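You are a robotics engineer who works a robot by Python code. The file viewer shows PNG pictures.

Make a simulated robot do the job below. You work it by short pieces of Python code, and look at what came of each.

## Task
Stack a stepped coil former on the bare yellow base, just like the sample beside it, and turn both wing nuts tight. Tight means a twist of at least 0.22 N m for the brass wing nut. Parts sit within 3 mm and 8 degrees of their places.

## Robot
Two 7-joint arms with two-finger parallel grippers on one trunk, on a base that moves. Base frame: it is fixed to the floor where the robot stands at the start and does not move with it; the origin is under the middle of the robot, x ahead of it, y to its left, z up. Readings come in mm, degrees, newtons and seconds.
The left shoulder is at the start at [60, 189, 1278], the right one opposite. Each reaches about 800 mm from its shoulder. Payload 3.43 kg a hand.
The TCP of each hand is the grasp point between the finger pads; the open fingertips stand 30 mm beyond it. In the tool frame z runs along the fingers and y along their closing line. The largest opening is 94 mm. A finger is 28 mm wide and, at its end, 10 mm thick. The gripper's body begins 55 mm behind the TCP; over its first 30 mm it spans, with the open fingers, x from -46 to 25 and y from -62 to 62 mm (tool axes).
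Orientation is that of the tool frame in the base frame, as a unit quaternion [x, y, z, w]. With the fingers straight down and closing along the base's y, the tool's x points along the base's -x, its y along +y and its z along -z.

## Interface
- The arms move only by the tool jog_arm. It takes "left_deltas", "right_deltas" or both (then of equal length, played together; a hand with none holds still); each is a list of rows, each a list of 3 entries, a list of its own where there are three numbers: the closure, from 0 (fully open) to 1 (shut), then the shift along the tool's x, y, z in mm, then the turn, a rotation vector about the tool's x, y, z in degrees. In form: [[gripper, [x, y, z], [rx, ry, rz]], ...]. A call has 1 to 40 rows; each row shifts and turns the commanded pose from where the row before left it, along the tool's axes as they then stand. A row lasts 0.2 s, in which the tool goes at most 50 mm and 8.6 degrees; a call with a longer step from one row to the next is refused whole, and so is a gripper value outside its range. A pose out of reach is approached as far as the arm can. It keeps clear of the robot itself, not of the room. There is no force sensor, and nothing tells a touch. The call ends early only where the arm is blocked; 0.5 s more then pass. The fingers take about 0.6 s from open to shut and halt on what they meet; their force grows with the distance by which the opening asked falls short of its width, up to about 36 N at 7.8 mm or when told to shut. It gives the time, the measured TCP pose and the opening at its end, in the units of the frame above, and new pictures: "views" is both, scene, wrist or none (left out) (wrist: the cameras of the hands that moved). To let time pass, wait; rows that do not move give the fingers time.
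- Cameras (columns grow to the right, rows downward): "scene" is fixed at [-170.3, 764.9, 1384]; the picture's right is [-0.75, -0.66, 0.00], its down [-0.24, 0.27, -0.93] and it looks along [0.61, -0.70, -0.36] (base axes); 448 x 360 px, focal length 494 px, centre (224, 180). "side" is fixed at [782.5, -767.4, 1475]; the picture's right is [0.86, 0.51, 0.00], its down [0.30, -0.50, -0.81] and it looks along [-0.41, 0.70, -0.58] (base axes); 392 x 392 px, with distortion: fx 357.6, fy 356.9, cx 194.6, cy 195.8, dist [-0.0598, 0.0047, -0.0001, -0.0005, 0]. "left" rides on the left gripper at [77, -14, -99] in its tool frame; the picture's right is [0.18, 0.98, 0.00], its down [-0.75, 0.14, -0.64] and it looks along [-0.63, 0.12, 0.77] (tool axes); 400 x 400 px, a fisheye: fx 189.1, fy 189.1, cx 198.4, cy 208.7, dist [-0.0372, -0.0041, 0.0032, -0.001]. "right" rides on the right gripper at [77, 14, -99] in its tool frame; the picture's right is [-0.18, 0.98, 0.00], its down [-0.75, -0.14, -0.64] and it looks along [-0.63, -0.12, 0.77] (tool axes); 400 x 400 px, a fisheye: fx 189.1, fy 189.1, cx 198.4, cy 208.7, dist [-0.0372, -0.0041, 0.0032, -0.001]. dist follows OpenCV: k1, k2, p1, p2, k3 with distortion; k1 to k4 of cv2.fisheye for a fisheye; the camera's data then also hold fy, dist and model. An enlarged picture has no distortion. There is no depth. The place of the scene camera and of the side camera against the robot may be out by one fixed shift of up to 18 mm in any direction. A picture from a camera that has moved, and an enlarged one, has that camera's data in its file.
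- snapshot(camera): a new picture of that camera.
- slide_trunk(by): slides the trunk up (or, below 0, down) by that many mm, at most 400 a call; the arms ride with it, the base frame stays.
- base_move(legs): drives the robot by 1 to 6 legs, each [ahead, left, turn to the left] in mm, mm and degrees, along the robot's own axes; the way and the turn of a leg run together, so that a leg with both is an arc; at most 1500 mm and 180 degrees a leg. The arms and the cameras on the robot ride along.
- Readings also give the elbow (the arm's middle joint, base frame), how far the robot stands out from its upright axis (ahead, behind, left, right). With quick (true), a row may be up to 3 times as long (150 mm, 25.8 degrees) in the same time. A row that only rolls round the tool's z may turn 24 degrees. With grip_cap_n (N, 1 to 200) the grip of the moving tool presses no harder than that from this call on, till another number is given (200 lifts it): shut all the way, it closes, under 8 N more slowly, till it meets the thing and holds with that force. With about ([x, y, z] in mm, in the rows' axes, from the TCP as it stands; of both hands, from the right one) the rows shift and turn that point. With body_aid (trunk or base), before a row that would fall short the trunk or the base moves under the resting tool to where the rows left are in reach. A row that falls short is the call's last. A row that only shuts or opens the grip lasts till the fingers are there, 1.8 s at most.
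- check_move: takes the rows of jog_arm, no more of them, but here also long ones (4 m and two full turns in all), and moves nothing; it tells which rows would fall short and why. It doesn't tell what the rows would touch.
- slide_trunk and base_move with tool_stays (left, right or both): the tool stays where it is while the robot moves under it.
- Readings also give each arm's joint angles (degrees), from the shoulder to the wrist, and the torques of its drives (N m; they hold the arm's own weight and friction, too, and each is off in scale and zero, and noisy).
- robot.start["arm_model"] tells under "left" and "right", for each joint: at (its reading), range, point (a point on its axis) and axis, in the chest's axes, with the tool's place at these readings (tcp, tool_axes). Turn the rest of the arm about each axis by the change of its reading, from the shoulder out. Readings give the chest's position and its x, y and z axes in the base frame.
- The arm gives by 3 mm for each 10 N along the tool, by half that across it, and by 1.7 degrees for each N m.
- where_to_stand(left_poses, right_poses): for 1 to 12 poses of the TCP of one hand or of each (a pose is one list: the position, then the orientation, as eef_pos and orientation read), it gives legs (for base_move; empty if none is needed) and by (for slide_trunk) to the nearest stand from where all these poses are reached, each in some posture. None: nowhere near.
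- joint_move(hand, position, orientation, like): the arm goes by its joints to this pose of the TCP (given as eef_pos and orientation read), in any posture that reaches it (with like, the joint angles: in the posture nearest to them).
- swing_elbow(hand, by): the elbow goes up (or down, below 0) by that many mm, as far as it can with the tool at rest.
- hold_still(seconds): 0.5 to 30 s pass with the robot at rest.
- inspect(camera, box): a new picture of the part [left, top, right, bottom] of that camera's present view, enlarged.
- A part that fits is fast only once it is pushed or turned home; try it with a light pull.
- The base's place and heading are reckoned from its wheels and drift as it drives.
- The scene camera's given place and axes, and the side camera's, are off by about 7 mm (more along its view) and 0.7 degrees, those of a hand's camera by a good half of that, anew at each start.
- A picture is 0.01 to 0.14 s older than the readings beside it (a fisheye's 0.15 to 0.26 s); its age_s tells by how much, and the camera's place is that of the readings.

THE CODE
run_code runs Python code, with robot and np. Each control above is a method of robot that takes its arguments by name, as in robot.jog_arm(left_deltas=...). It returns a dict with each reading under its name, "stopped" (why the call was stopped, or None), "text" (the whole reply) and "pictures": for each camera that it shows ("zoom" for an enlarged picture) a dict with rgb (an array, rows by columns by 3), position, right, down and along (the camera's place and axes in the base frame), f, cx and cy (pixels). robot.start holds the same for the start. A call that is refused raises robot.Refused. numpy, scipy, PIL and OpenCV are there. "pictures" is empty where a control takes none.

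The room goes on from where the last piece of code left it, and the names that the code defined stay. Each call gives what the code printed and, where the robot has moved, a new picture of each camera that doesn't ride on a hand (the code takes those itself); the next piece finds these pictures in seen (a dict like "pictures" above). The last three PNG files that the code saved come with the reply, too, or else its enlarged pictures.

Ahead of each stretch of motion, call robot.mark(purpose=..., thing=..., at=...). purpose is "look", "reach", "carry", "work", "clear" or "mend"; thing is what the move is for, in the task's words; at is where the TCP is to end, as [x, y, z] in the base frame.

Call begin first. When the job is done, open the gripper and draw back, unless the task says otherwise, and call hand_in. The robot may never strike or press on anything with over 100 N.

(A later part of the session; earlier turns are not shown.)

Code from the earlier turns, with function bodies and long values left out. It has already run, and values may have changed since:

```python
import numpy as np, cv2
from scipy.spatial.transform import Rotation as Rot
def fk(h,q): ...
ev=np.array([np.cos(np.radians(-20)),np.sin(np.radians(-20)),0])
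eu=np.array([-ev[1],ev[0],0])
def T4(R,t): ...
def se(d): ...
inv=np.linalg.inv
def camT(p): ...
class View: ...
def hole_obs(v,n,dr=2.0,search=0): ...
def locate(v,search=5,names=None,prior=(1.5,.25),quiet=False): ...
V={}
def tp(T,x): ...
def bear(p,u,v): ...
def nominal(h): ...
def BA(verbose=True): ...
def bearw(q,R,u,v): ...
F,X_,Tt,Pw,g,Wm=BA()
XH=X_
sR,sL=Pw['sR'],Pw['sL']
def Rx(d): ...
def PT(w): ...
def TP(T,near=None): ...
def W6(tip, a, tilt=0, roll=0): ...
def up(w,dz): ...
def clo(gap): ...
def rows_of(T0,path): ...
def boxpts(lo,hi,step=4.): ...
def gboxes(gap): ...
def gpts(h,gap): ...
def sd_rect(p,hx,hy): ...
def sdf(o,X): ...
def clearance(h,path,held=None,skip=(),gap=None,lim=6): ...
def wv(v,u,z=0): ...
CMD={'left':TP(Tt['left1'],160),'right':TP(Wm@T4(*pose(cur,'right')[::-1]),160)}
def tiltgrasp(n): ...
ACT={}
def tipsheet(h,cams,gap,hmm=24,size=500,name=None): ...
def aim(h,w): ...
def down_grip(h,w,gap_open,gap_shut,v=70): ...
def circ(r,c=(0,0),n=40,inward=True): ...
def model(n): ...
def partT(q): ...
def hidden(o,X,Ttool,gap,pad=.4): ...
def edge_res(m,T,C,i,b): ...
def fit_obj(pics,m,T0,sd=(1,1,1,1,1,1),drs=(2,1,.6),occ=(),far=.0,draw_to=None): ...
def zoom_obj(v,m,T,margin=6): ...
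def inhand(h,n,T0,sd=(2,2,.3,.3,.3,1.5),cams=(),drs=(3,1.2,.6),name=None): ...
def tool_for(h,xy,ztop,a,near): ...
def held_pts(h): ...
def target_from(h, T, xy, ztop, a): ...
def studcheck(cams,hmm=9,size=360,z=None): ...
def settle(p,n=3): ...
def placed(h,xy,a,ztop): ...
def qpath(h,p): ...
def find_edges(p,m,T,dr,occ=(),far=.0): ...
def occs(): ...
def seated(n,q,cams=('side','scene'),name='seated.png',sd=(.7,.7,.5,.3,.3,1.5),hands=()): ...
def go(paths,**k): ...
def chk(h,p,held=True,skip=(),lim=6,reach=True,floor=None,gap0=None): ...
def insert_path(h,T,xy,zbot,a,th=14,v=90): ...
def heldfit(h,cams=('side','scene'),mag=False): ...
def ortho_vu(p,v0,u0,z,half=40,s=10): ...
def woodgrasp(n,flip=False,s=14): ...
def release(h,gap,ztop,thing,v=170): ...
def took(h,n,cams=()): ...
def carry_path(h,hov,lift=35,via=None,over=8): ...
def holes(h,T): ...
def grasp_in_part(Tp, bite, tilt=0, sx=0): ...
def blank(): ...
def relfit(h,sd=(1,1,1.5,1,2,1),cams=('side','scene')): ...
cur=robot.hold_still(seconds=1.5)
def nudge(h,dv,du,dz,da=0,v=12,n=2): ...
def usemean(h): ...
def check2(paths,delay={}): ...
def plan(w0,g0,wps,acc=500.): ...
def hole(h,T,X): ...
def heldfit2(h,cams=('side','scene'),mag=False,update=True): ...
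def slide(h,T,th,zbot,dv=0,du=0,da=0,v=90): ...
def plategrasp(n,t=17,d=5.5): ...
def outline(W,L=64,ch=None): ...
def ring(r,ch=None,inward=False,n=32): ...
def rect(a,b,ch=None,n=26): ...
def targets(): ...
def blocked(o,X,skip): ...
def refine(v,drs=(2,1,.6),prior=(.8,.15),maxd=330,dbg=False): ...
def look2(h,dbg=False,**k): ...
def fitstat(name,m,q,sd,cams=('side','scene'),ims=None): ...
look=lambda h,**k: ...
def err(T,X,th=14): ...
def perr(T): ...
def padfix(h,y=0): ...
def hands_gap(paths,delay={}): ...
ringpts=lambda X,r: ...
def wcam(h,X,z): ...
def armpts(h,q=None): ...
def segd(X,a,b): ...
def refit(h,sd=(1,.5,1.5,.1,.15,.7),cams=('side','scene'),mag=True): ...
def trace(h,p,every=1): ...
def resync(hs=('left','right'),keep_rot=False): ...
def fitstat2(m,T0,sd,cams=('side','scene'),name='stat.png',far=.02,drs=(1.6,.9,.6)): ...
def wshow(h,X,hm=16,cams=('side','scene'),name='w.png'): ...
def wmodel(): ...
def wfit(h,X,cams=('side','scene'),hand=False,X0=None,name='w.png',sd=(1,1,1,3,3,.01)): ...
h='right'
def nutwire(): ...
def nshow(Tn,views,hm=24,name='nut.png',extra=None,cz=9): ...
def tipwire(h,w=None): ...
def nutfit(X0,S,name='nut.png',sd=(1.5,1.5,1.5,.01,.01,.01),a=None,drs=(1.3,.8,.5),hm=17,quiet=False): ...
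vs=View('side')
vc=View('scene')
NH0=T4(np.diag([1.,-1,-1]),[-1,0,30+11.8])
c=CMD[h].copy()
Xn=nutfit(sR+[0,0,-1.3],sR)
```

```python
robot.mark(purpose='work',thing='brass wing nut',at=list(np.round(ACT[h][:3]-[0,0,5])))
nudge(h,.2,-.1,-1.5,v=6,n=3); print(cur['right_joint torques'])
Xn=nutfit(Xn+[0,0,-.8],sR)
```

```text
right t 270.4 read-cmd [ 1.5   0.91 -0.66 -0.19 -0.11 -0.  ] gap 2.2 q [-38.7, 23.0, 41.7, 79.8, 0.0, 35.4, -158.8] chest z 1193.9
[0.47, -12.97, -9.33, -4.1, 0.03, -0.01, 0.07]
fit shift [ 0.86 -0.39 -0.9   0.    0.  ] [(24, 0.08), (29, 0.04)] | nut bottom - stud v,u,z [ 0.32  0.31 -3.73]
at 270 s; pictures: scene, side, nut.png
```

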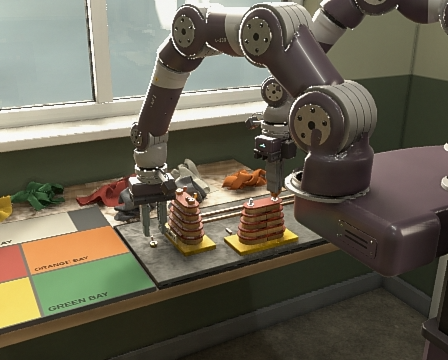

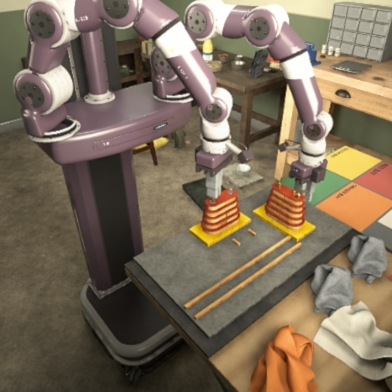

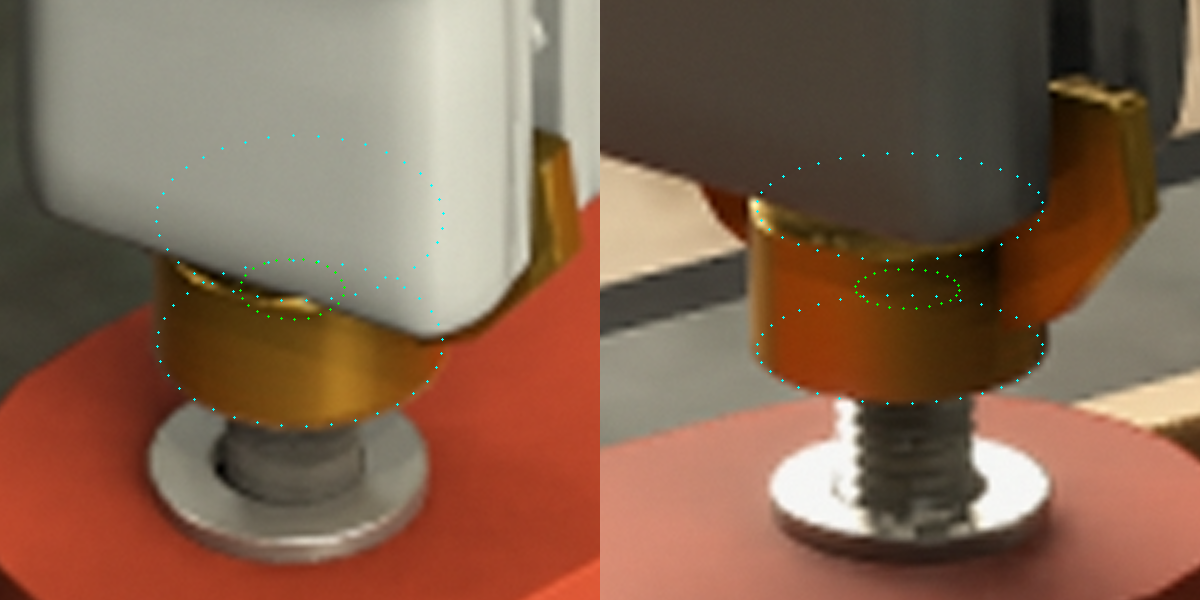

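```python
tq0=np.array([0.5,-12.9,-9.3,-4.1])
for i in range(3):
    nudge(h,0,0,-1.8,v=9,n=2); tq=np.array(cur['right_joint torques']); print(tq)
    Xo=Xn; Xn=nutfit(Xn+[0,0,-1.2],sR)
    if (tq[1:4]-tq0[1:4]).sum()>1.5 or Xo[2]-Xn[2]<.9: break
```

```text
right t 271.3 read-cmd [ 1.2  -0.59 -1.36 -0.19 -0.11 -0.  ] gap 2.2 q [-38.7, 23.2, 41.8, 79.8, 0.0, 35.2, -158.8] chest z 1193.9
[  0.4  -13.27  -9.43  -4.06   0.02  -0.06   0.1 ]
fit shift [-0.47 -0.21 -0.83  0.    0.  ] [(32, 0.05), (30, 0.05)] | nut bottom - stud v,u,z [-0.05 -0.05 -5.76]
right t 272.2 read-cmd [ 0.   -0.9   0.44 -0.19  0.    0.  ] gap 2.2 q [-38.8, 23.2, 42.0, 79.8, -0.1, 34.9, -158.6] chest z 1194.0
[ -0.51 -11.74  -8.54  -3.75   0.24   0.01   0.11]
fit shift [-0.62 -0.12  0.03 -0.    0.  ] [(31, 0.04), (31, 0.08)] | nut bottom - stud v,u,z [-0.59 -0.38 -6.92]
at 272 s; pictures: scene, side, nut.png
```

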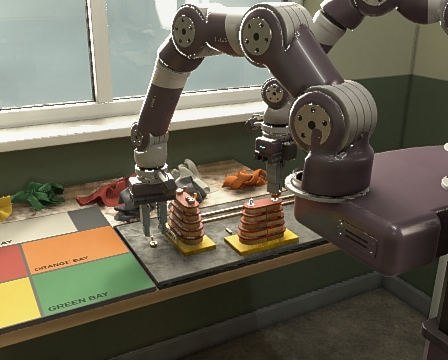

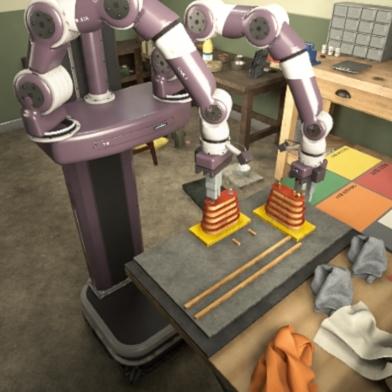

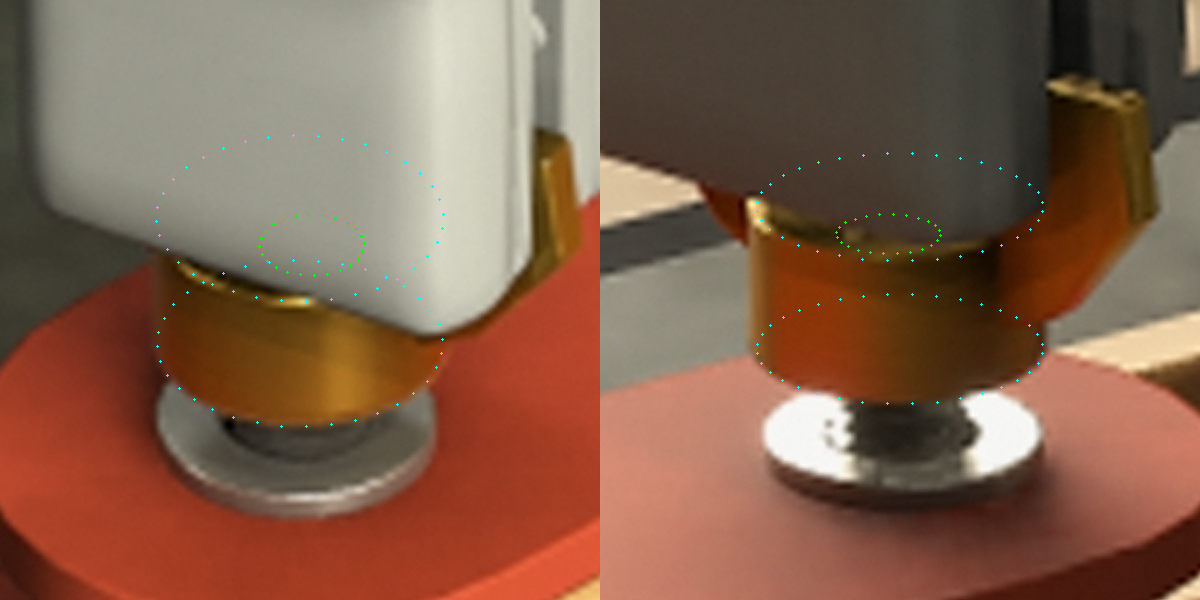

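```python
def twist(h,deg,e=(0,0),pitch=1.25,shift=(0,0),step=8.4,gap=0,dz=0):
    c=CMD[h].copy(); P=tp(PT(c),[e[0],e[1],0]); n=int(np.ceil(abs(deg)/step)); out=[]
    for i in range(1,n+1):
        f=i/n; w=c.copy(); w[3]-=deg*f; w[:3]=0; w[:3]=P-tp(PT(w),[e[0],e[1],0])+min(1,f*3)*(shift[0]*ev+shift[1]*eu)+[0,0,-pitch*deg*f/360+dz*f]; out.append(np.r_[w,gap])
    return np.array(out)
def rep(h): print('   torques',cur[h+'_joint torques'],'gap',cur[h+'_finger_gap'],'a',CMD[h][3].round(1),'room',cur[h+" joints allow a turn about the tool's z of"])
eN=(-1.8,-.3)
go({h:settle(twist(h,120,eN,shift=(.45,.35)),2)}); rep(h); Xn=nutfit(Xn+[0,0,-.4],sR)
```

```text
right t 275.7 read-cmd [-0.74 -0.38  0.06 -0.55  0.05 -0.16] gap 2.2 q [-38.7, 21.7, 44.3, 78.6, 0.0, 35.4, -38.5] chest z 1193.5
   torques [0.42, -12.84, -9.51, -5.05, 0.27, -0.92, 0.04] gap 2.2 a 238.0 room [210.0, -130.0]
fit shift [ 0.07  0.06 -0.01 -0.    0.  ] [(34, 0.05), (27, 0.08)] | nut bottom - stud v,u,z [-0.54 -0.3  -7.34]
at 276 s; pictures: scene, side, nut.png
```

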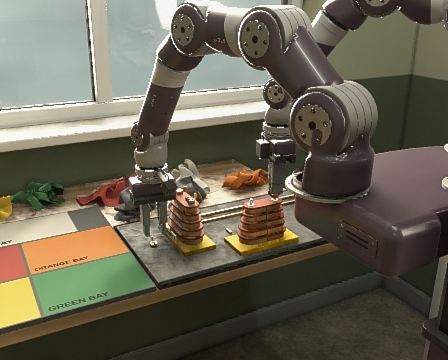

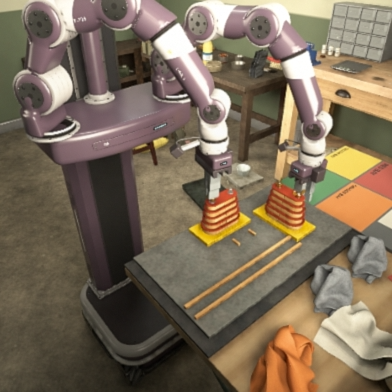

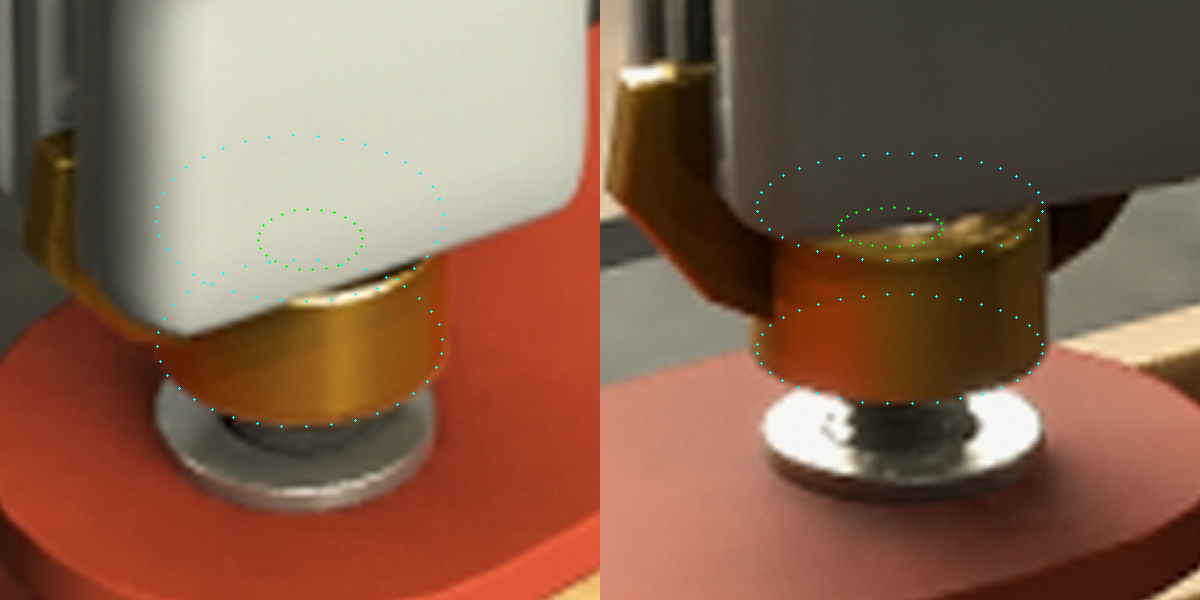

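```python
def force(h,tq0):
    q=np.array(cur[h+'_joint angles'],float); C=Wm@T4(np.array(cur['chest axes']).T,cur['chest position']); J=np.zeros((6,7)); t0,R0,_=fk(h,q); p0=t0+R0[:,2]*38
    for i in range(7):
        d=q.copy(); d[i]+=.1; t,R,_=fk(h,d); J[:3,i]=C[:3,:3]@(t+R[:,2]*38-p0)/np.radians(.1)/1000; J[3:,i]=C[:3,:3]@Rot.from_matrix(R@R0.T).as_rotvec()/np.radians(.1)
    dt=np.array(cur[h+'_joint torques'])-tq0; w=1/np.array([.25,.3,.25,.2,.08,.1,.03]); A=np.vstack([J.T*w[:,None],np.diag([.01,.01,.01,8,8,.01])])
    F=np.linalg.lstsq(A,np.r_[dt*w,np.zeros(6)],rcond=None)[0]; print('   hand pushes v,u,z',np.array([F[:3]@ev,F[:3]@eu,F[2]]).round(1),'N; twist cw',-F[5].round(3)); return F
TQ={'right':np.array([.48,-12.95,-9.33,-4.1,.03,-.01,.07])}
force(h,TQ[h])
go({h:settle(twist(h,204,eN),2)}); rep(h); force(h,TQ[h]); Xn=nutfit(Xn+[0,0,-.7],sR)
```

```text
hand pushes v,u,z [ 2.2  2.8 -3.2] N; twist cw -0.017
right t 281.2 read-cmd [-0.82  0.51  0.27 -0.42 -0.03 -0.11] gap 2.2 q [-39.0, 23.3, 42.2, 79.3, -0.2, 35.2, 166.1] chest z 1193.5
   torques [0.07, -14.89, -11.51, -6.08, 0.08, -0.66, 0.15] gap 2.2 a 34.0 room [0.0, -330.0]
   hand pushes v,u,z [1.8 2.4 3.1] N; twist cw 0.07
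fit shift [0.31 0.17 0.01 0.   0.  ] [(33, 0.04), (25, 0.07)] | nut bottom - stud v,u,z [-0.3  -0.03 -8.02]
at 281 s; pictures: scene, side, nut.png
```

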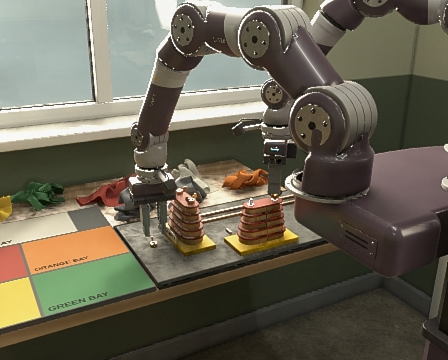

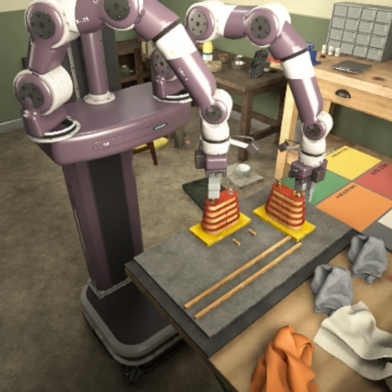

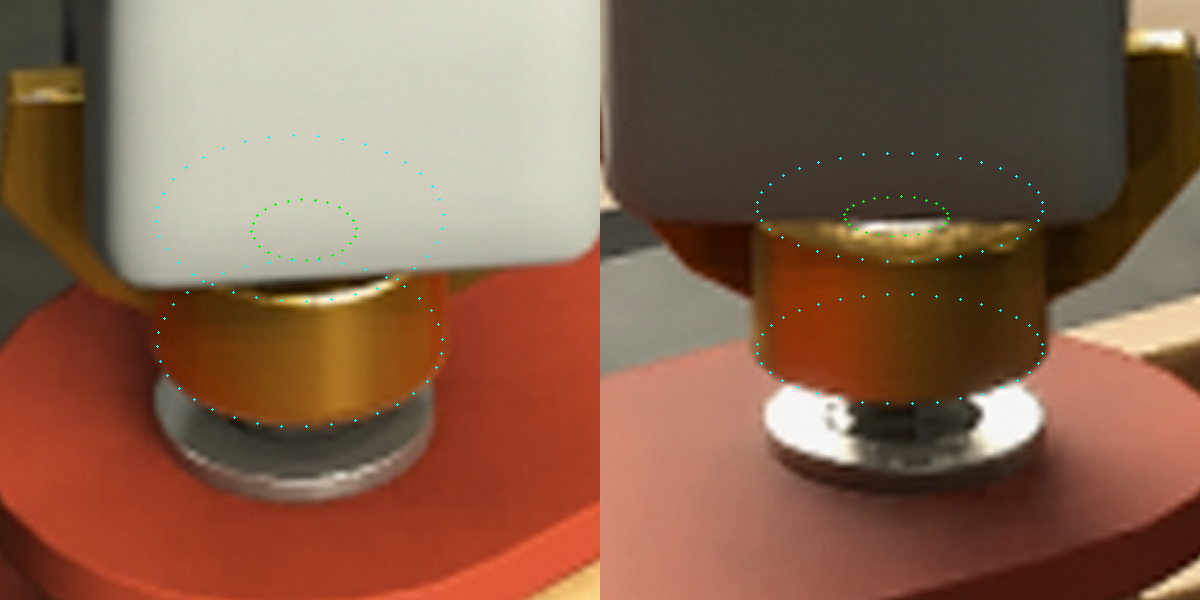

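```python
def ramp(deg,mx=23.8):
    s=np.sign(deg); d=abs(deg)
    for n in range(1,40):
        w=np.minimum(1,np.minimum(np.arange(1,n+1),np.arange(n,0,-1))*.42+.03)
        if d/w.sum()*w.max()<=mx: return s*d*w/w.sum()
def rollpath(c,deg,gap):
    # deg>0: clockwise from above (tightening); pure rolls about the tool's z
    T=PT(c); out=[]; near=c[3]
    for s in ramp(deg):
        T=T@se(np.r_[0,0,0,0,0,s]); w=TP(T,near-s); near=w[3]; out.append(np.r_[w,gap])
    return np.array(out)
c=CMD[h].copy(); c1=c.copy(); c1[:3]=tp(PT(c),[*eN,0])-.2*ev-.3*eu+[0,0,-.4]
p=np.vstack([np.r_[c,44],np.r_[c1,44],rollpath(c1,-331,44)]); print(len(p),rows_of(PT(c),p)[5])
go({h:settle(p,2)}); rep(h); look(h); d=ACT[h][:3]-sR; print('TCP-stud',d@ev,d@eu,'tips z',ACT[h][2]-30); TQ[h]=np.array(cur[h+'_joint torques'])
vs=View('side'); vc=View('scene'); nshow(partT([*sR[:2],sR[2]-8.02,34]),[V[h],vs,vc],hm=28,extra=tipwire(h))
```

```text
18 [0.5319148936170213, [-0.0, 0.0, 0.0], [0.0, 0.0, -22.6093]]
right t 285.7 read-cmd [ 0.94  0.38  1.17 -0.08  0.33 -0.24] gap 43.8 q [-39.1, 23.1, 40.1, 81.7, -0.4, 34.8, -165.2] chest z 1187.7
   torques [0.35, -12.77, -9.21, -4.22, 0.02, -0.07, 0.11] gap 43.8 a 365.0 room [330.0, 0.0]
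right refined [ 0.15  0.19 -0.19 -0.02  0.05 -0.09] base:23/0.09 sR:32/0.04 sL:30/0.04 top:42/0.08
right actual [ 436.34 -108.15  968.79  365.04    0.26   -0.16] act-cmd [ 1.23  0.05  1.96  0.04  0.26 -0.16] holes 0
TCP-stud 0.8101222780691425 0.9465938886246265 tips z 938.7921326864827
at 286 s; pictures: scene, side, nut.png
```

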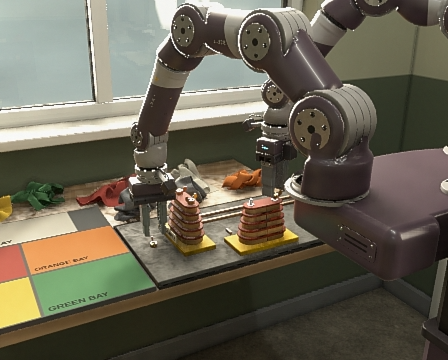

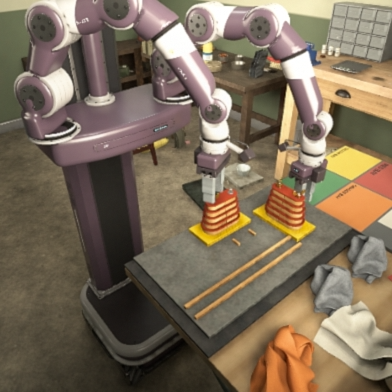

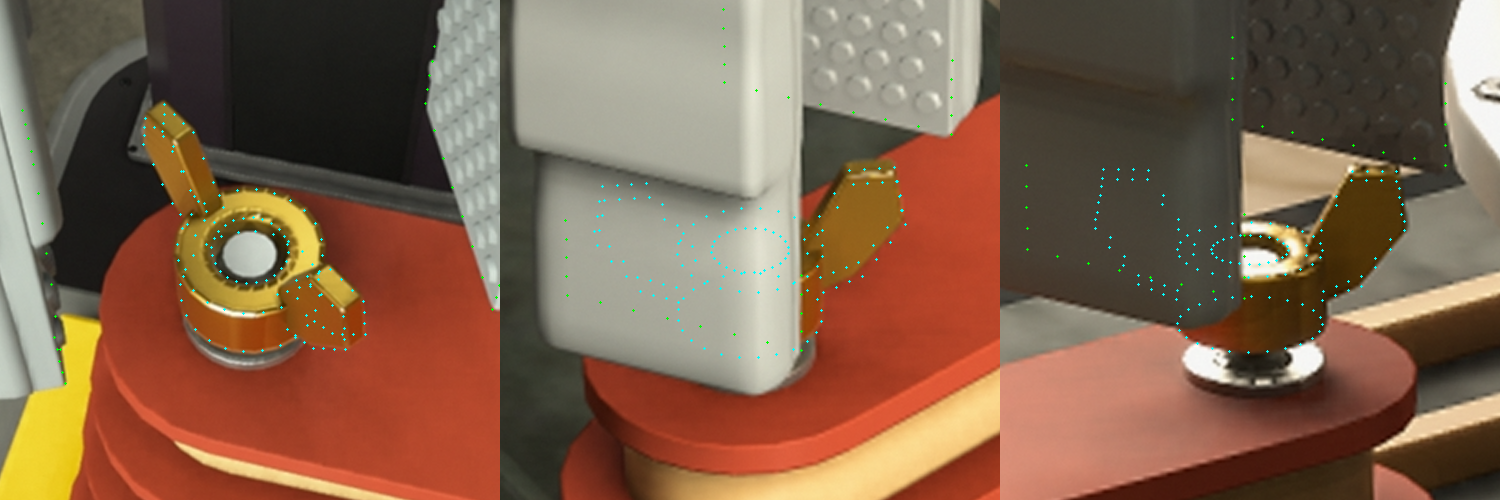

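```python
def rollz(c,deg,gap,dz):
    p=rollpath(c,deg,gap); p[:,2]+=dz*(c[3]-p[:,3])/deg; return p
c=CMD[h].copy(); c[:3]+=-.7*ev-.8*eu+[0,0,-1.6]
pre=np.array([np.r_[c,36],np.r_[c,24],np.r_[c,12],np.r_[c,0]])
try:
    go({h:settle(np.vstack([pre,rollz(c,330,0,-1.2)]),2)}); ZROLL=True
except robot.Refused as e:
    print('refused',e); ZROLL=False; c[2]-=.5; pre[1:,2]-=.5; go({h:settle(np.vstack([pre,rollpath(c,330,0)]),2)})
rep(h); force(h,TQ[h]); Xn=nutfit(sR+[0,0,-9.25],sR)
```

```text
right t 290.2 read-cmd [ 0.87  0.99  0.37 -0.12  0.03  0.11] gap 2.1 q [-38.8, 24.4, 38.4, 82.9, 0.2, 34.2, 164.0] chest z 1188.4
   torques [1.16, -12.48, -9.2, -4.58, -0.03, -0.47, 0.04] gap 2.1 a 35.0 room [0.0, -330.0]
   hand pushes v,u,z [ 2.1 -0.  -1.9] N; twist cw -0.054
fit shift [-0.29  0.09 -0.05 -0.   -0.  ] [(33, 0.06), (26, 0.07)] | nut bottom - stud v,u,z [-0.3  -0.01 -9.3 ]
at 290 s; pictures: scene, side, nut.png
```

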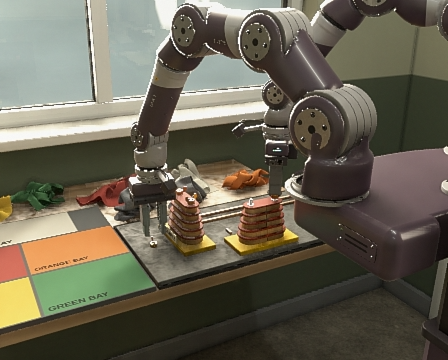

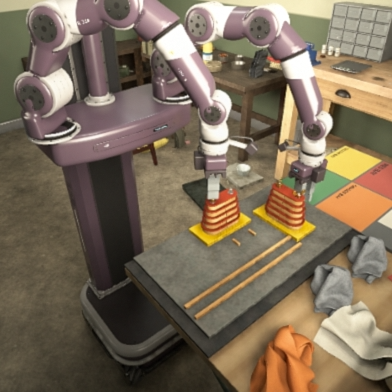

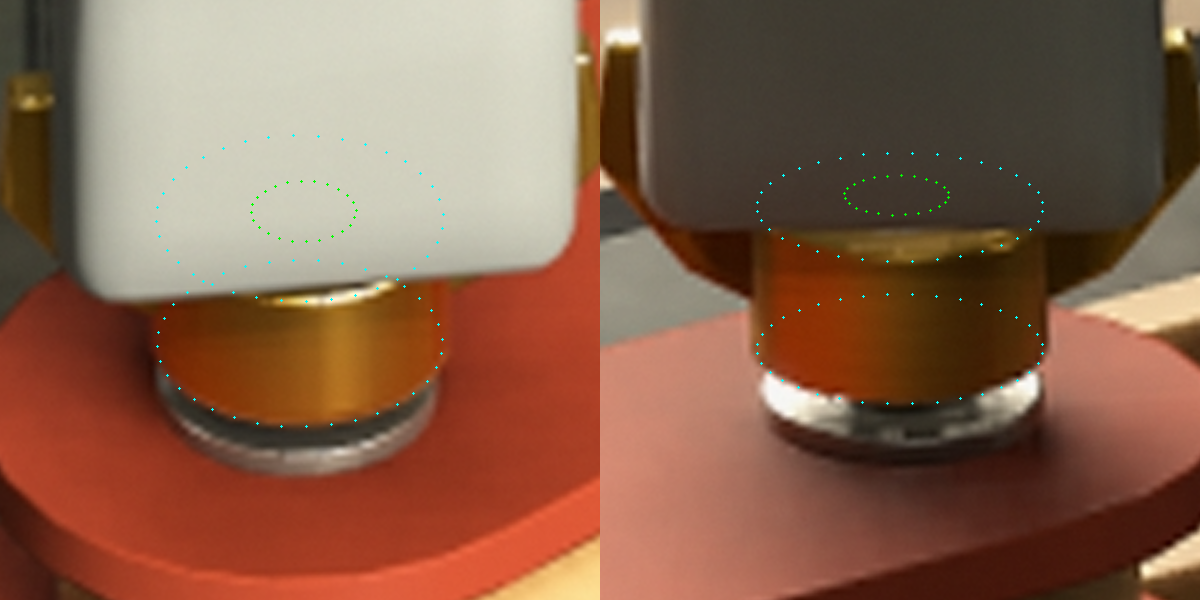

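```python
c=CMD[h].copy(); c1=c.copy(); c1[:3]+=-.25*ev
back=rollpath(c1,-330,44); c2=back[-1][:6]
pre=np.array([np.r_[c2,30],np.r_[c2,14],np.r_[c2,0],np.r_[c2,0]])
go({h:np.vstack([np.r_[c,44],back,pre,settle(rollz(c2,330,0,-.8),2)])},grip_cap_n=18)
rep(h); force(h,TQ[h]); Xn=nutfit(sR+[0,0,-10.55],sR)
```

```text
right t 300.3 read-cmd [ 0.21 -0.2  -0.13 -0.45  0.04 -0.25] gap 2.5 q [-39.0, 25.5, 36.0, 85.3, -0.3, 32.9, 165.0] chest z 1187.9
   torques [0.96, -13.53, -8.4, -2.44, -0.07, 0.98, 0.08] gap 2.5 a 35.0 room [0.0, -330.0]
   hand pushes v,u,z [-3.3 -4.2  4. ] N; twist cw -0.022
fit shift [-0.27 -0.12 -0.16  0.    0.  ] [(33, 0.1), (26, 0.09)] | nut bottom - stud v,u,z [ -0.21  -0.2  -10.71]
at 300 s; pictures: scene, side, nut.png
```

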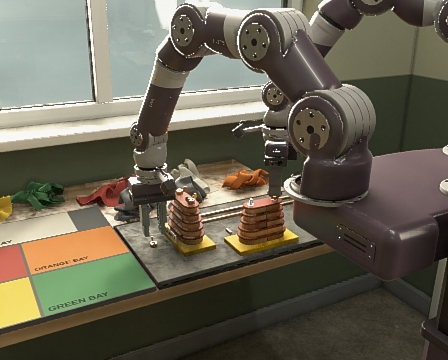

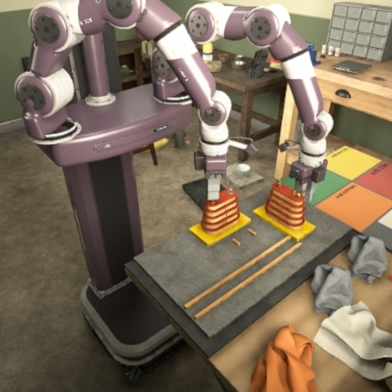

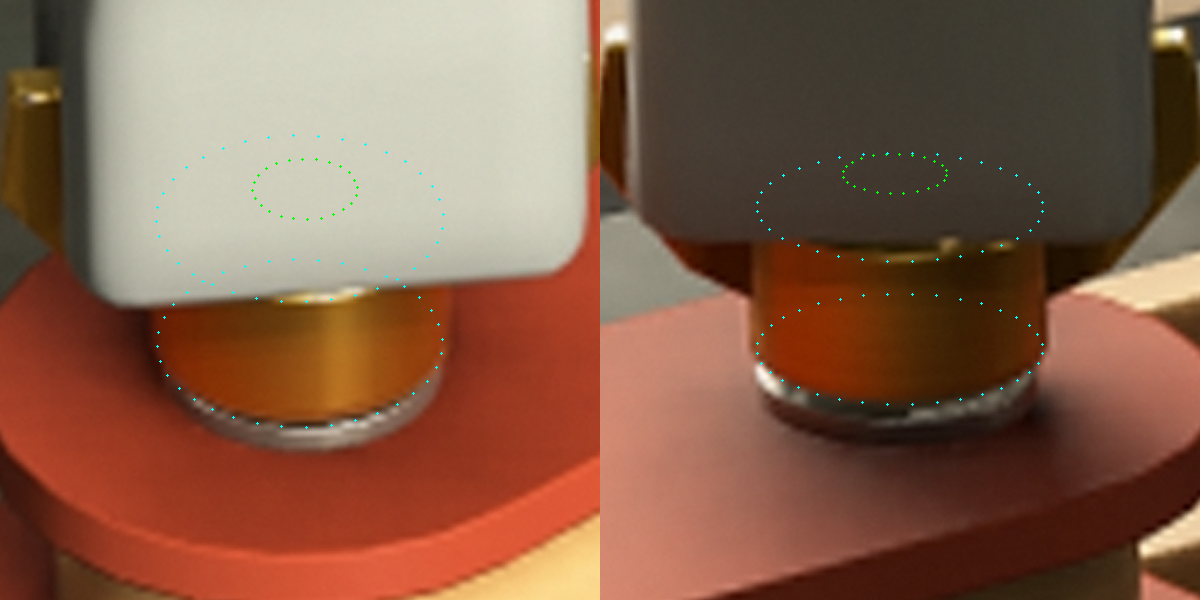

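```python
c=CMD[h].copy(); c1=c.copy(); c1[:3]+=.3*ev+.3*eu+[0,0,.3]
go({h:settle(np.vstack([np.r_[c,44],rollpath(c1,-330,44)]),2)}); rep(h); look(h); d=ACT[h][:3]-sR; print('TCP-stud',d@ev,d@eu,'tips z',ACT[h][2]-30); TQ[h]=np.array(cur[h+'_joint torques'])
vs=View('side'); vc=View('scene'); nshow(partT([*sR[:2],sR[2]-10.6,35]),[V[h],vs,vc],hm=28,extra=tipwire(h))
```

```text
right t 304.6 read-cmd [-0.28  0.02 -0.63 -0.19 -0.01 -0.34] gap 44.0 q [-39.1, 26.5, 34.7, 85.7, -0.5, 33.1, -164.8] chest z 1187.2
   torques [0.6, -12.68, -9.31, -4.16, 0.07, 0.03, 0.11] gap 44.0 a 365.0 room [330.0, 0.0]
right refined [-0.82 -0.16  0.55  0.04  0.09 -0.09] base:22/0.09 sR:30/0.05 sL:30/0.09 top:44/0.20
right actual [ 434.58 -108.1   963.07  364.88   -0.03   -0.28] act-cmd [ 0.25  0.35 -0.46 -0.12 -0.03 -0.28] holes 0
TCP-stud -0.8642073238077325 0.39729440523090265 tips z 933.0728496375204
at 305 s; pictures: scene, side, nut.png
```

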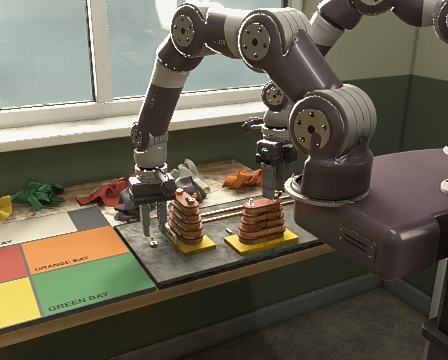

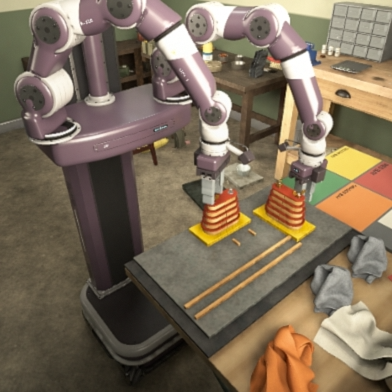

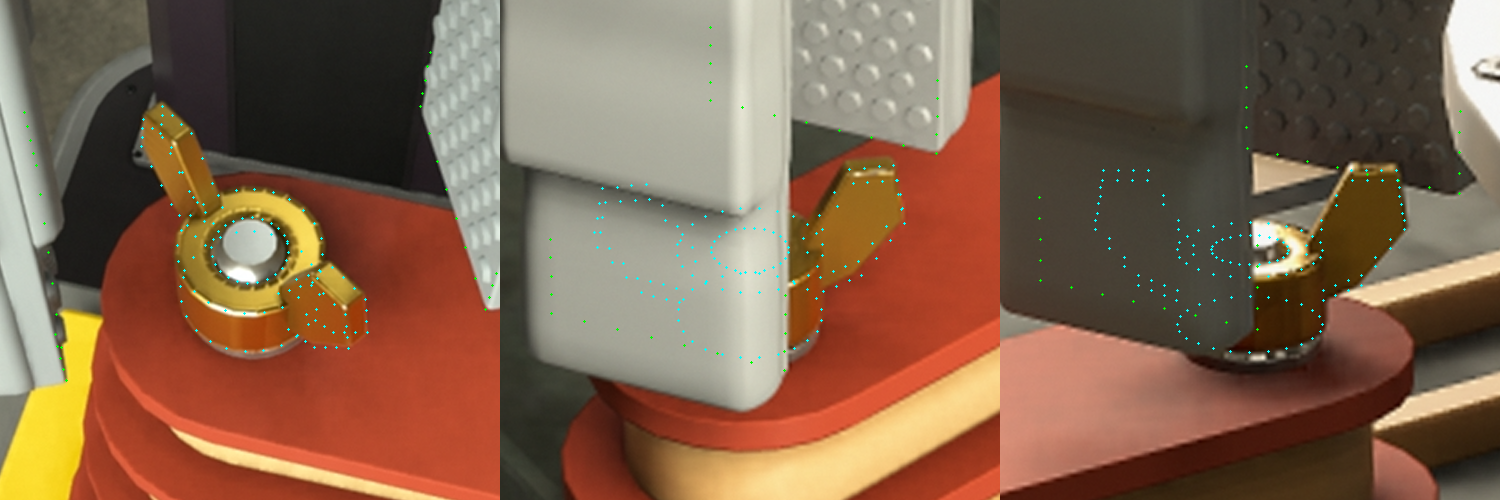

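```python
c=CMD[h].copy(); c[:3]+=.6*ev-.3*eu+[0,0,1.8]
go({h:np.array([np.r_[c,34],np.r_[c,24],np.r_[c,12],np.r_[c,0],np.r_[c,0]])},grip_cap_n=18); rep(h); force(h,TQ[h])
def turn(h,deg,pitch=1.25):
    go({h:rollz(CMD[h].copy(),deg,0,-pitch*deg/360)}); rep(h); F=force(h,TQ[h]); return cur[h+'_joint torques'][6]
for i in range(7):
    if cur[h+'_joint torques'][6]>.2 or cur[h+'_finger_gap']>3.3 or cur['stopped']: break
    turn(h,35)
Xn=nutfit(sR+[0,0,-11.3],sR,drs=(.7,.5))
```

```text
right t 307.4 read-cmd [ 0.96  0.41  0.17 -0.42 -0.   -0.11] gap 2.3 q [-38.9, 26.4, 34.5, 85.7, -0.1, 33.4, -165.3] chest z 1188.5
   torques [0.91, -12.5, -8.91, -4.21, -0.07, -0.34, 0.04] gap 2.3 a 365.0 room [330.0, 0.0]
   hand pushes v,u,z [ 1.3  0.  -2.1] N; twist cw -0.068
right t 308.2 read-cmd [ 0.96  0.11  0.19 -0.38  0.06 -0.22] gap 2.3 q [-38.9, 26.4, 34.4, 85.8, -0.2, 33.5, -130.2] chest z 1187.5
   torques [-0.26, -13.99, -9.64, -4.23, 0.11, -0.27, 0.12] gap 2.3 a 330.0 room [300.0, -40.0]
   hand pushes v,u,z [-0.9  1.1  1.3] N; twist cw -0.005
right t 309.0 read-cmd [ 0.76 -0.09 -1.19 -0.19 -0.1  -0.06] gap 2.3 q [-38.8, 26.4, 34.4, 85.9, 0.0, 33.4, -95.7] chest z 1187.5
   torques [0.94, -13.39, -10.19, -5.21, 0.03, -0.35, 0.05] gap 2.3 a 295.0 room [260.0, -70.0]
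   hand pushes v,u,z [1.8 0.7 0.7] N; twist cw -0.052
right t 309.9 read-cmd [ 0.56 -0.19 -1.17 -0.49  0.03 -0.32] gap 2.3 q [-38.8, 26.6, 34.2, 85.8, 0.2, 33.6, -60.6] chest z 1187.5
   torques [0.29, -14.32, -10.42, -5.6, 0.03, -0.85, 0.11] gap 2.3 a 260.0 room [230.0, -110.0]
   hand pushes v,u,z [2.1 2.2 0.6] N; twist cw -0.008
right t 310.6 read-cmd [ 0.26  0.01 -1.15 -0.22  0.23 -0.34] gap 2.3 q [-38.7, 26.6, 34.2, 85.8, 0.2, 33.6, -25.9] chest z 1187.5
   torques [1.59, -13.77, -10.77, -6.01, -0.25, -0.82, 0.13] gap 2.3 a 225.0 room [190.0, -140.0]
   hand pushes v,u,z [4.4 0.4 0.3] N; twist cw 0.019
right t 311.7 read-cmd [-0.34  0.21  0.28 -0.38  0.24  0.1 ] gap 2.3 q [-38.9, 26.6, 34.2, 85.9, -0.2, 33.4, 9.7] chest z 1188.3
   torques [1.37, -13.97, -10.64, -5.87, -0.26, -1.01, 0.07] gap 2.3 a 190.0 room [160.0, -180.0]
   hand pushes v,u,z [ 4.3  0.8 -0.2] N; twist cw -0.041
right t 312.4 read-cmd [-0.34  0.61  0.2  -0.21  0.06  0.25] gap 2.3 q [-38.8, 26.7, 34.1, 86.0, 0.0, 33.4, 44.4] chest z 1188.3
   torques [2.29, -13.32, -9.1, -4.49, -0.4, -0.68, 0.07] gap 2.3 a 155.0 room [120.0, -210.0]
   hand pushes v,u,z [ 3.8 -2.  -1.8] N; twist cw -0.032
right t 313.2 read-cmd [-0.04  0.71  0.22 -0.04  0.08  0.31] gap 2.3 q [-38.8, 26.8, 34.0, 85.9, 0.2, 33.4, 79.0] chest z 1188.3
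   torques [1.99, -12.41, -9.42, -4.81, -0.54, -0.59, 0.0] gap 2.3 a 120.0 room [90.0, -250.0]
   hand pushes v,u,z [ 4.3 -1.4 -2.5] N; twist cw -0.111
fit shift [-0.05  0.04 -0.11  0.    0.  ] [(34, 0.04), (27, 0.08)] | nut bottom - stud v,u,z [ -0.06   0.02 -11.41]
at 313 s; pictures: scene, side, nut.png
```

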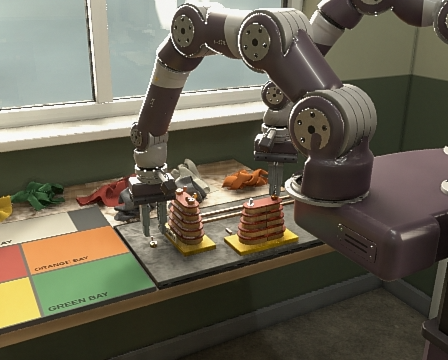

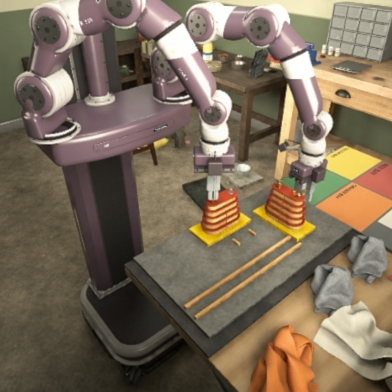

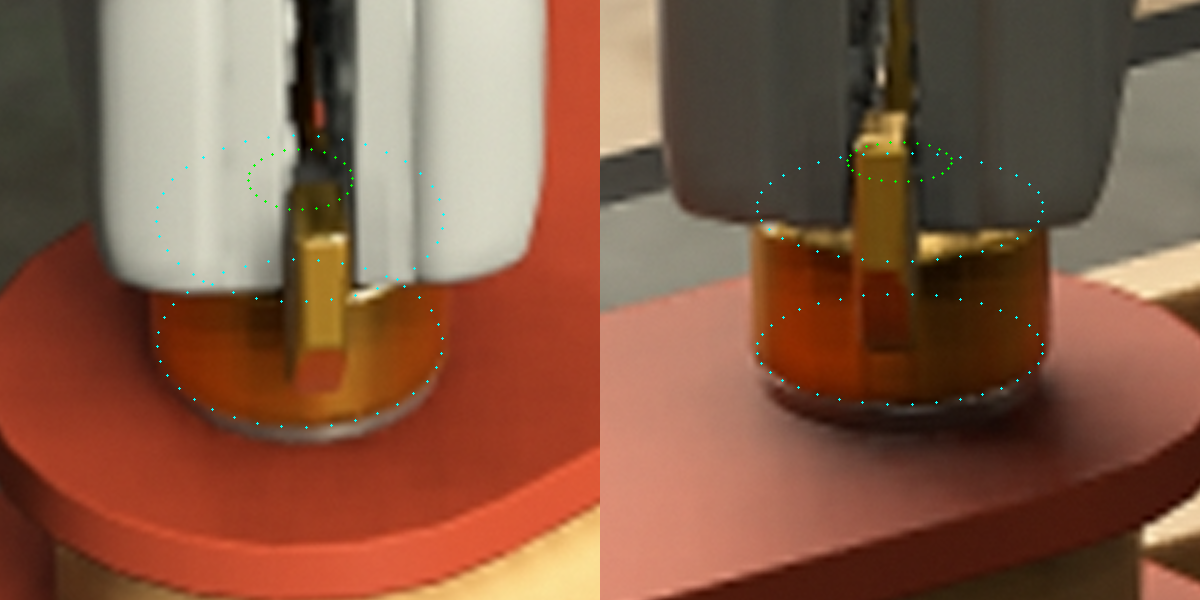

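```python
for i in range(3):
    if cur[h+'_joint torques'][6]>.2 or cur[h+'_finger_gap']>3.3 or cur['stopped']: break
    turn(h,28,pitch=0)
Xn=nutfit(sR+[0,0,-11.7],sR,drs=(.6,.5))
```

```text
right t 314.2 read-cmd [-0.04  0.81 -0.68 -0.32  0.08 -0.08] gap 2.3 q [-38.8, 26.6, 34.2, 86.1, 0.1, 32.9, 107.3] chest z 1188.3
   torques [1.65, -12.89, -9.16, -4.64, -0.4, -0.67, 0.15] gap 2.3 a 92.0 room [60.0, -280.0]
   hand pushes v,u,z [ 3.5 -1.  -2.4] N; twist cw 0.031
right t 315.1 read-cmd [ 0.36  0.71 -0.78 -0.28  0.1  -0.06] gap 2.3 q [-38.9, 26.7, 34.0, 86.0, 0.0, 33.1, 135.5] chest z 1188.3
   torques [1.05, -13.13, -10.14, -4.88, -0.01, -0.31, 0.04] gap 2.3 a 64.0 room [30.0, -300.0]
   hand pushes v,u,z [1.7 0.3 0.4] N; twist cw -0.062
right t 315.9 read-cmd [ 0.46  0.61 -0.88 -0.14 -0.07 -0.22] gap 2.3 q [-39.0, 26.8, 34.0, 86.1, -0.4, 33.1, 163.8] chest z 1188.4
   torques [0.41, -13.78, -9.94, -4.77, -0.08, -0.33, 0.01] gap 2.3 a 36.0 room [0.0, -330.0]
   hand pushes v,u,z [0.8 0.6 1.1] N; twist cw -0.106
fit shift [ 0.2   0.07 -0.02 -0.    0.  ] [(33, 0.1), (30, 0.05)] | nut bottom - stud v,u,z [  0.16   0.13 -11.72]
at 316 s; pictures: scene, side, nut.png
```

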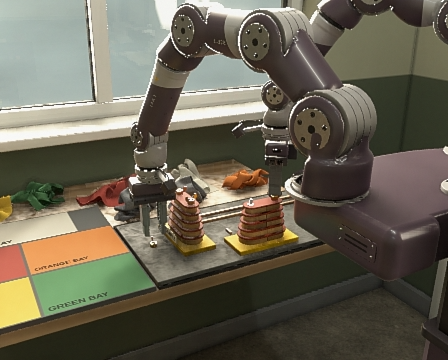

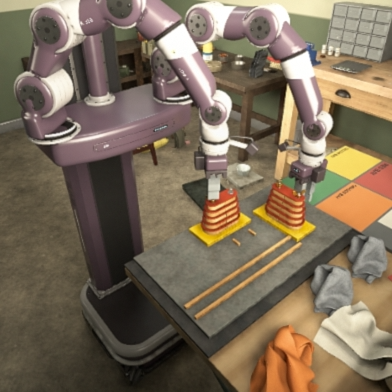

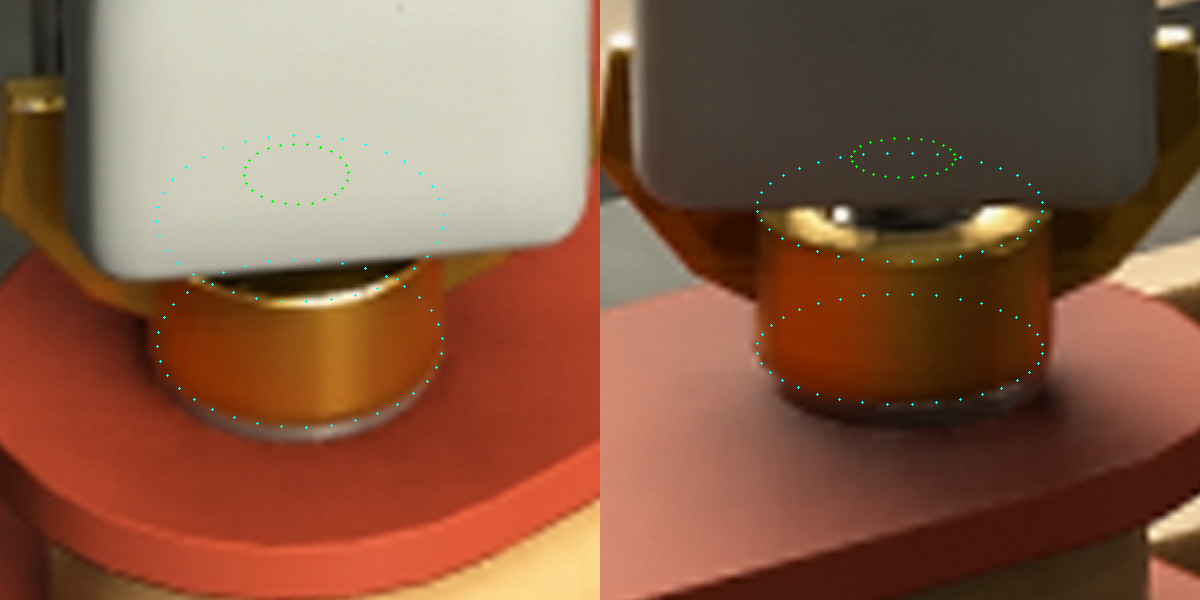

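```python
c=CMD[h].copy(); c1=c.copy(); c1[:3]+=-.2*ev+[0,0,.1]
back=rollpath(c1,-329,44); c2=back[-1][:6]
go({h:np.vstack([np.r_[c,44],back,np.r_[c2,32],np.r_[c2,22],np.r_[c2,12],np.r_[c2,0],np.r_[c2,0]])},grip_cap_n=18); rep(h); force(h,TQ[h])
for i in range(6):
    if cur[h+'_joint torques'][6]>.2 or cur[h+'_finger_gap']>3.3 or cur['stopped']: break
    turn(h,25,pitch=0)
Xn=nutfit(sR+[0,0,-12.1],sR,drs=(.6,.5))
```

```text
right t 323.1 read-cmd [ 1.75 -0.95 -1.08 -0.42 -0.12 -0.11] gap 2.3 q [-38.9, 27.1, 33.2, 86.7, -0.1, 32.9, -165.3] chest z 1187.7
   torques [0.05, -12.94, -8.22, -3.04, 0.09, 0.5, 0.06] gap 2.3 a 365.0 room [330.0, 0.0]
   hand pushes v,u,z [-2.7 -1.   0.8] N; twist cw -0.056
right t 323.9 read-cmd [ 1.75 -1.25 -1.18  0.07  0.04 -0.23] gap 2.3 q [-38.9, 27.2, 33.2, 86.6, -0.3, 33.0, -140.7] chest z 1187.7
   torques [-0.37, -12.73, -9.27, -4.05, 0.62, 0.18, 0.3] gap 2.3 a 340.0 room [310.0, -30.0]
   hand pushes v,u,z [-2.2  1.9  0.6] N; twist cw 0.191
fit shift [-0.11  0.16  0.15  0.    0.  ] [(34, 0.04), (22, 0.12)] | nut bottom - stud v,u,z [ -0.15   0.11 -11.95]
at 324 s; pictures: scene, side, nut.png
```

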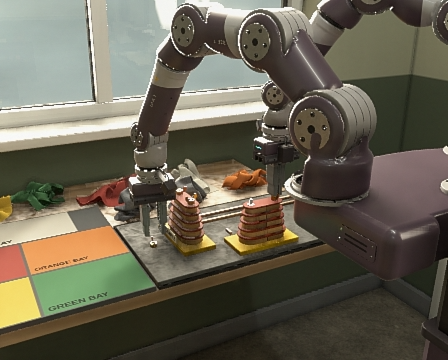

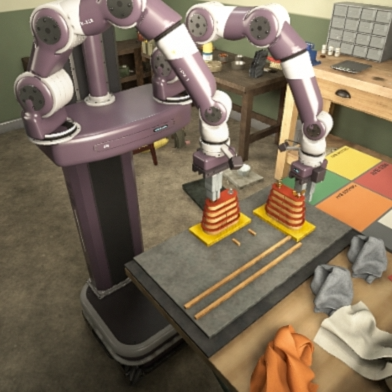

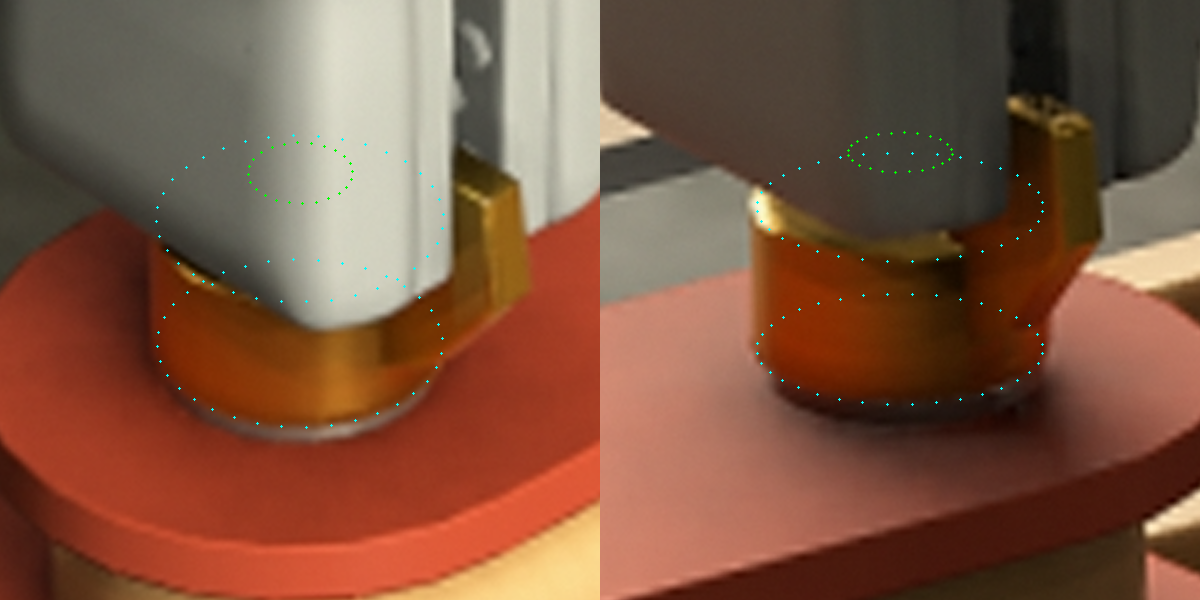

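```python
for i in range(3):
    if cur[h+'_joint torques'][6]>.46 or cur[h+'_finger_gap']>3.6 or cur['stopped']: break
    c=CMD[h].copy(); go({h:settle(rollpath(c,6,0),1)}); rep(h); force(h,TQ[h])
vs=View('side'); vc=View('scene'); vh=View(h); vh.T=PT(ACT[h])@XH[h]; nshow(partT([*sR[:2],sR[2]-12,CMD[h][3]]),[vh,vs,vc],hm=24)
```

```text
right t 324.5 read-cmd [ 1.65 -1.25 -1.18  0.34  0.14 -0.09] gap 2.4 q [-39.0, 27.1, 33.2, 86.7, -0.4, 32.9, -134.8] chest z 1187.6
   torques [-0.38, -13.85, -9.86, -4.55, 0.67, 0.14, 0.34] gap 2.4 a 334.0 room [300.0, -30.0]
   hand pushes v,u,z [-2.3  2.1  2.8] N; twist cw 0.231
right t 325.0 read-cmd [ 1.55 -1.36 -1.18  0.28  0.14 -0.08] gap 2.4 q [-38.9, 27.0, 33.3, 86.9, -0.2, 32.7, -128.9] chest z 1187.7
   torques [-0.15, -12.56, -8.67, -3.48, 0.67, 0.44, 0.42] gap 2.4 a 328.0 room [300.0, -40.0]
   hand pushes v,u,z [-3.   0.9  0.5] N; twist cw 0.31
right t 325.5 read-cmd [ 1.55 -1.26 -1.18  0.41  0.11 -0.33] gap 2.4 q [-39.0, 27.2, 33.2, 86.7, -0.5, 33.0, -122.7] chest z 1187.7
   torques [-0.28, -12.83, -9.36, -3.96, 0.77, 0.15, 0.54] gap 2.4 a 322.0 room [290.0, -50.0]
   hand pushes v,u,z [-2.4  1.9  0.7] N; twist cw 0.425
at 325 s; pictures: scene, side, nut.png
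```

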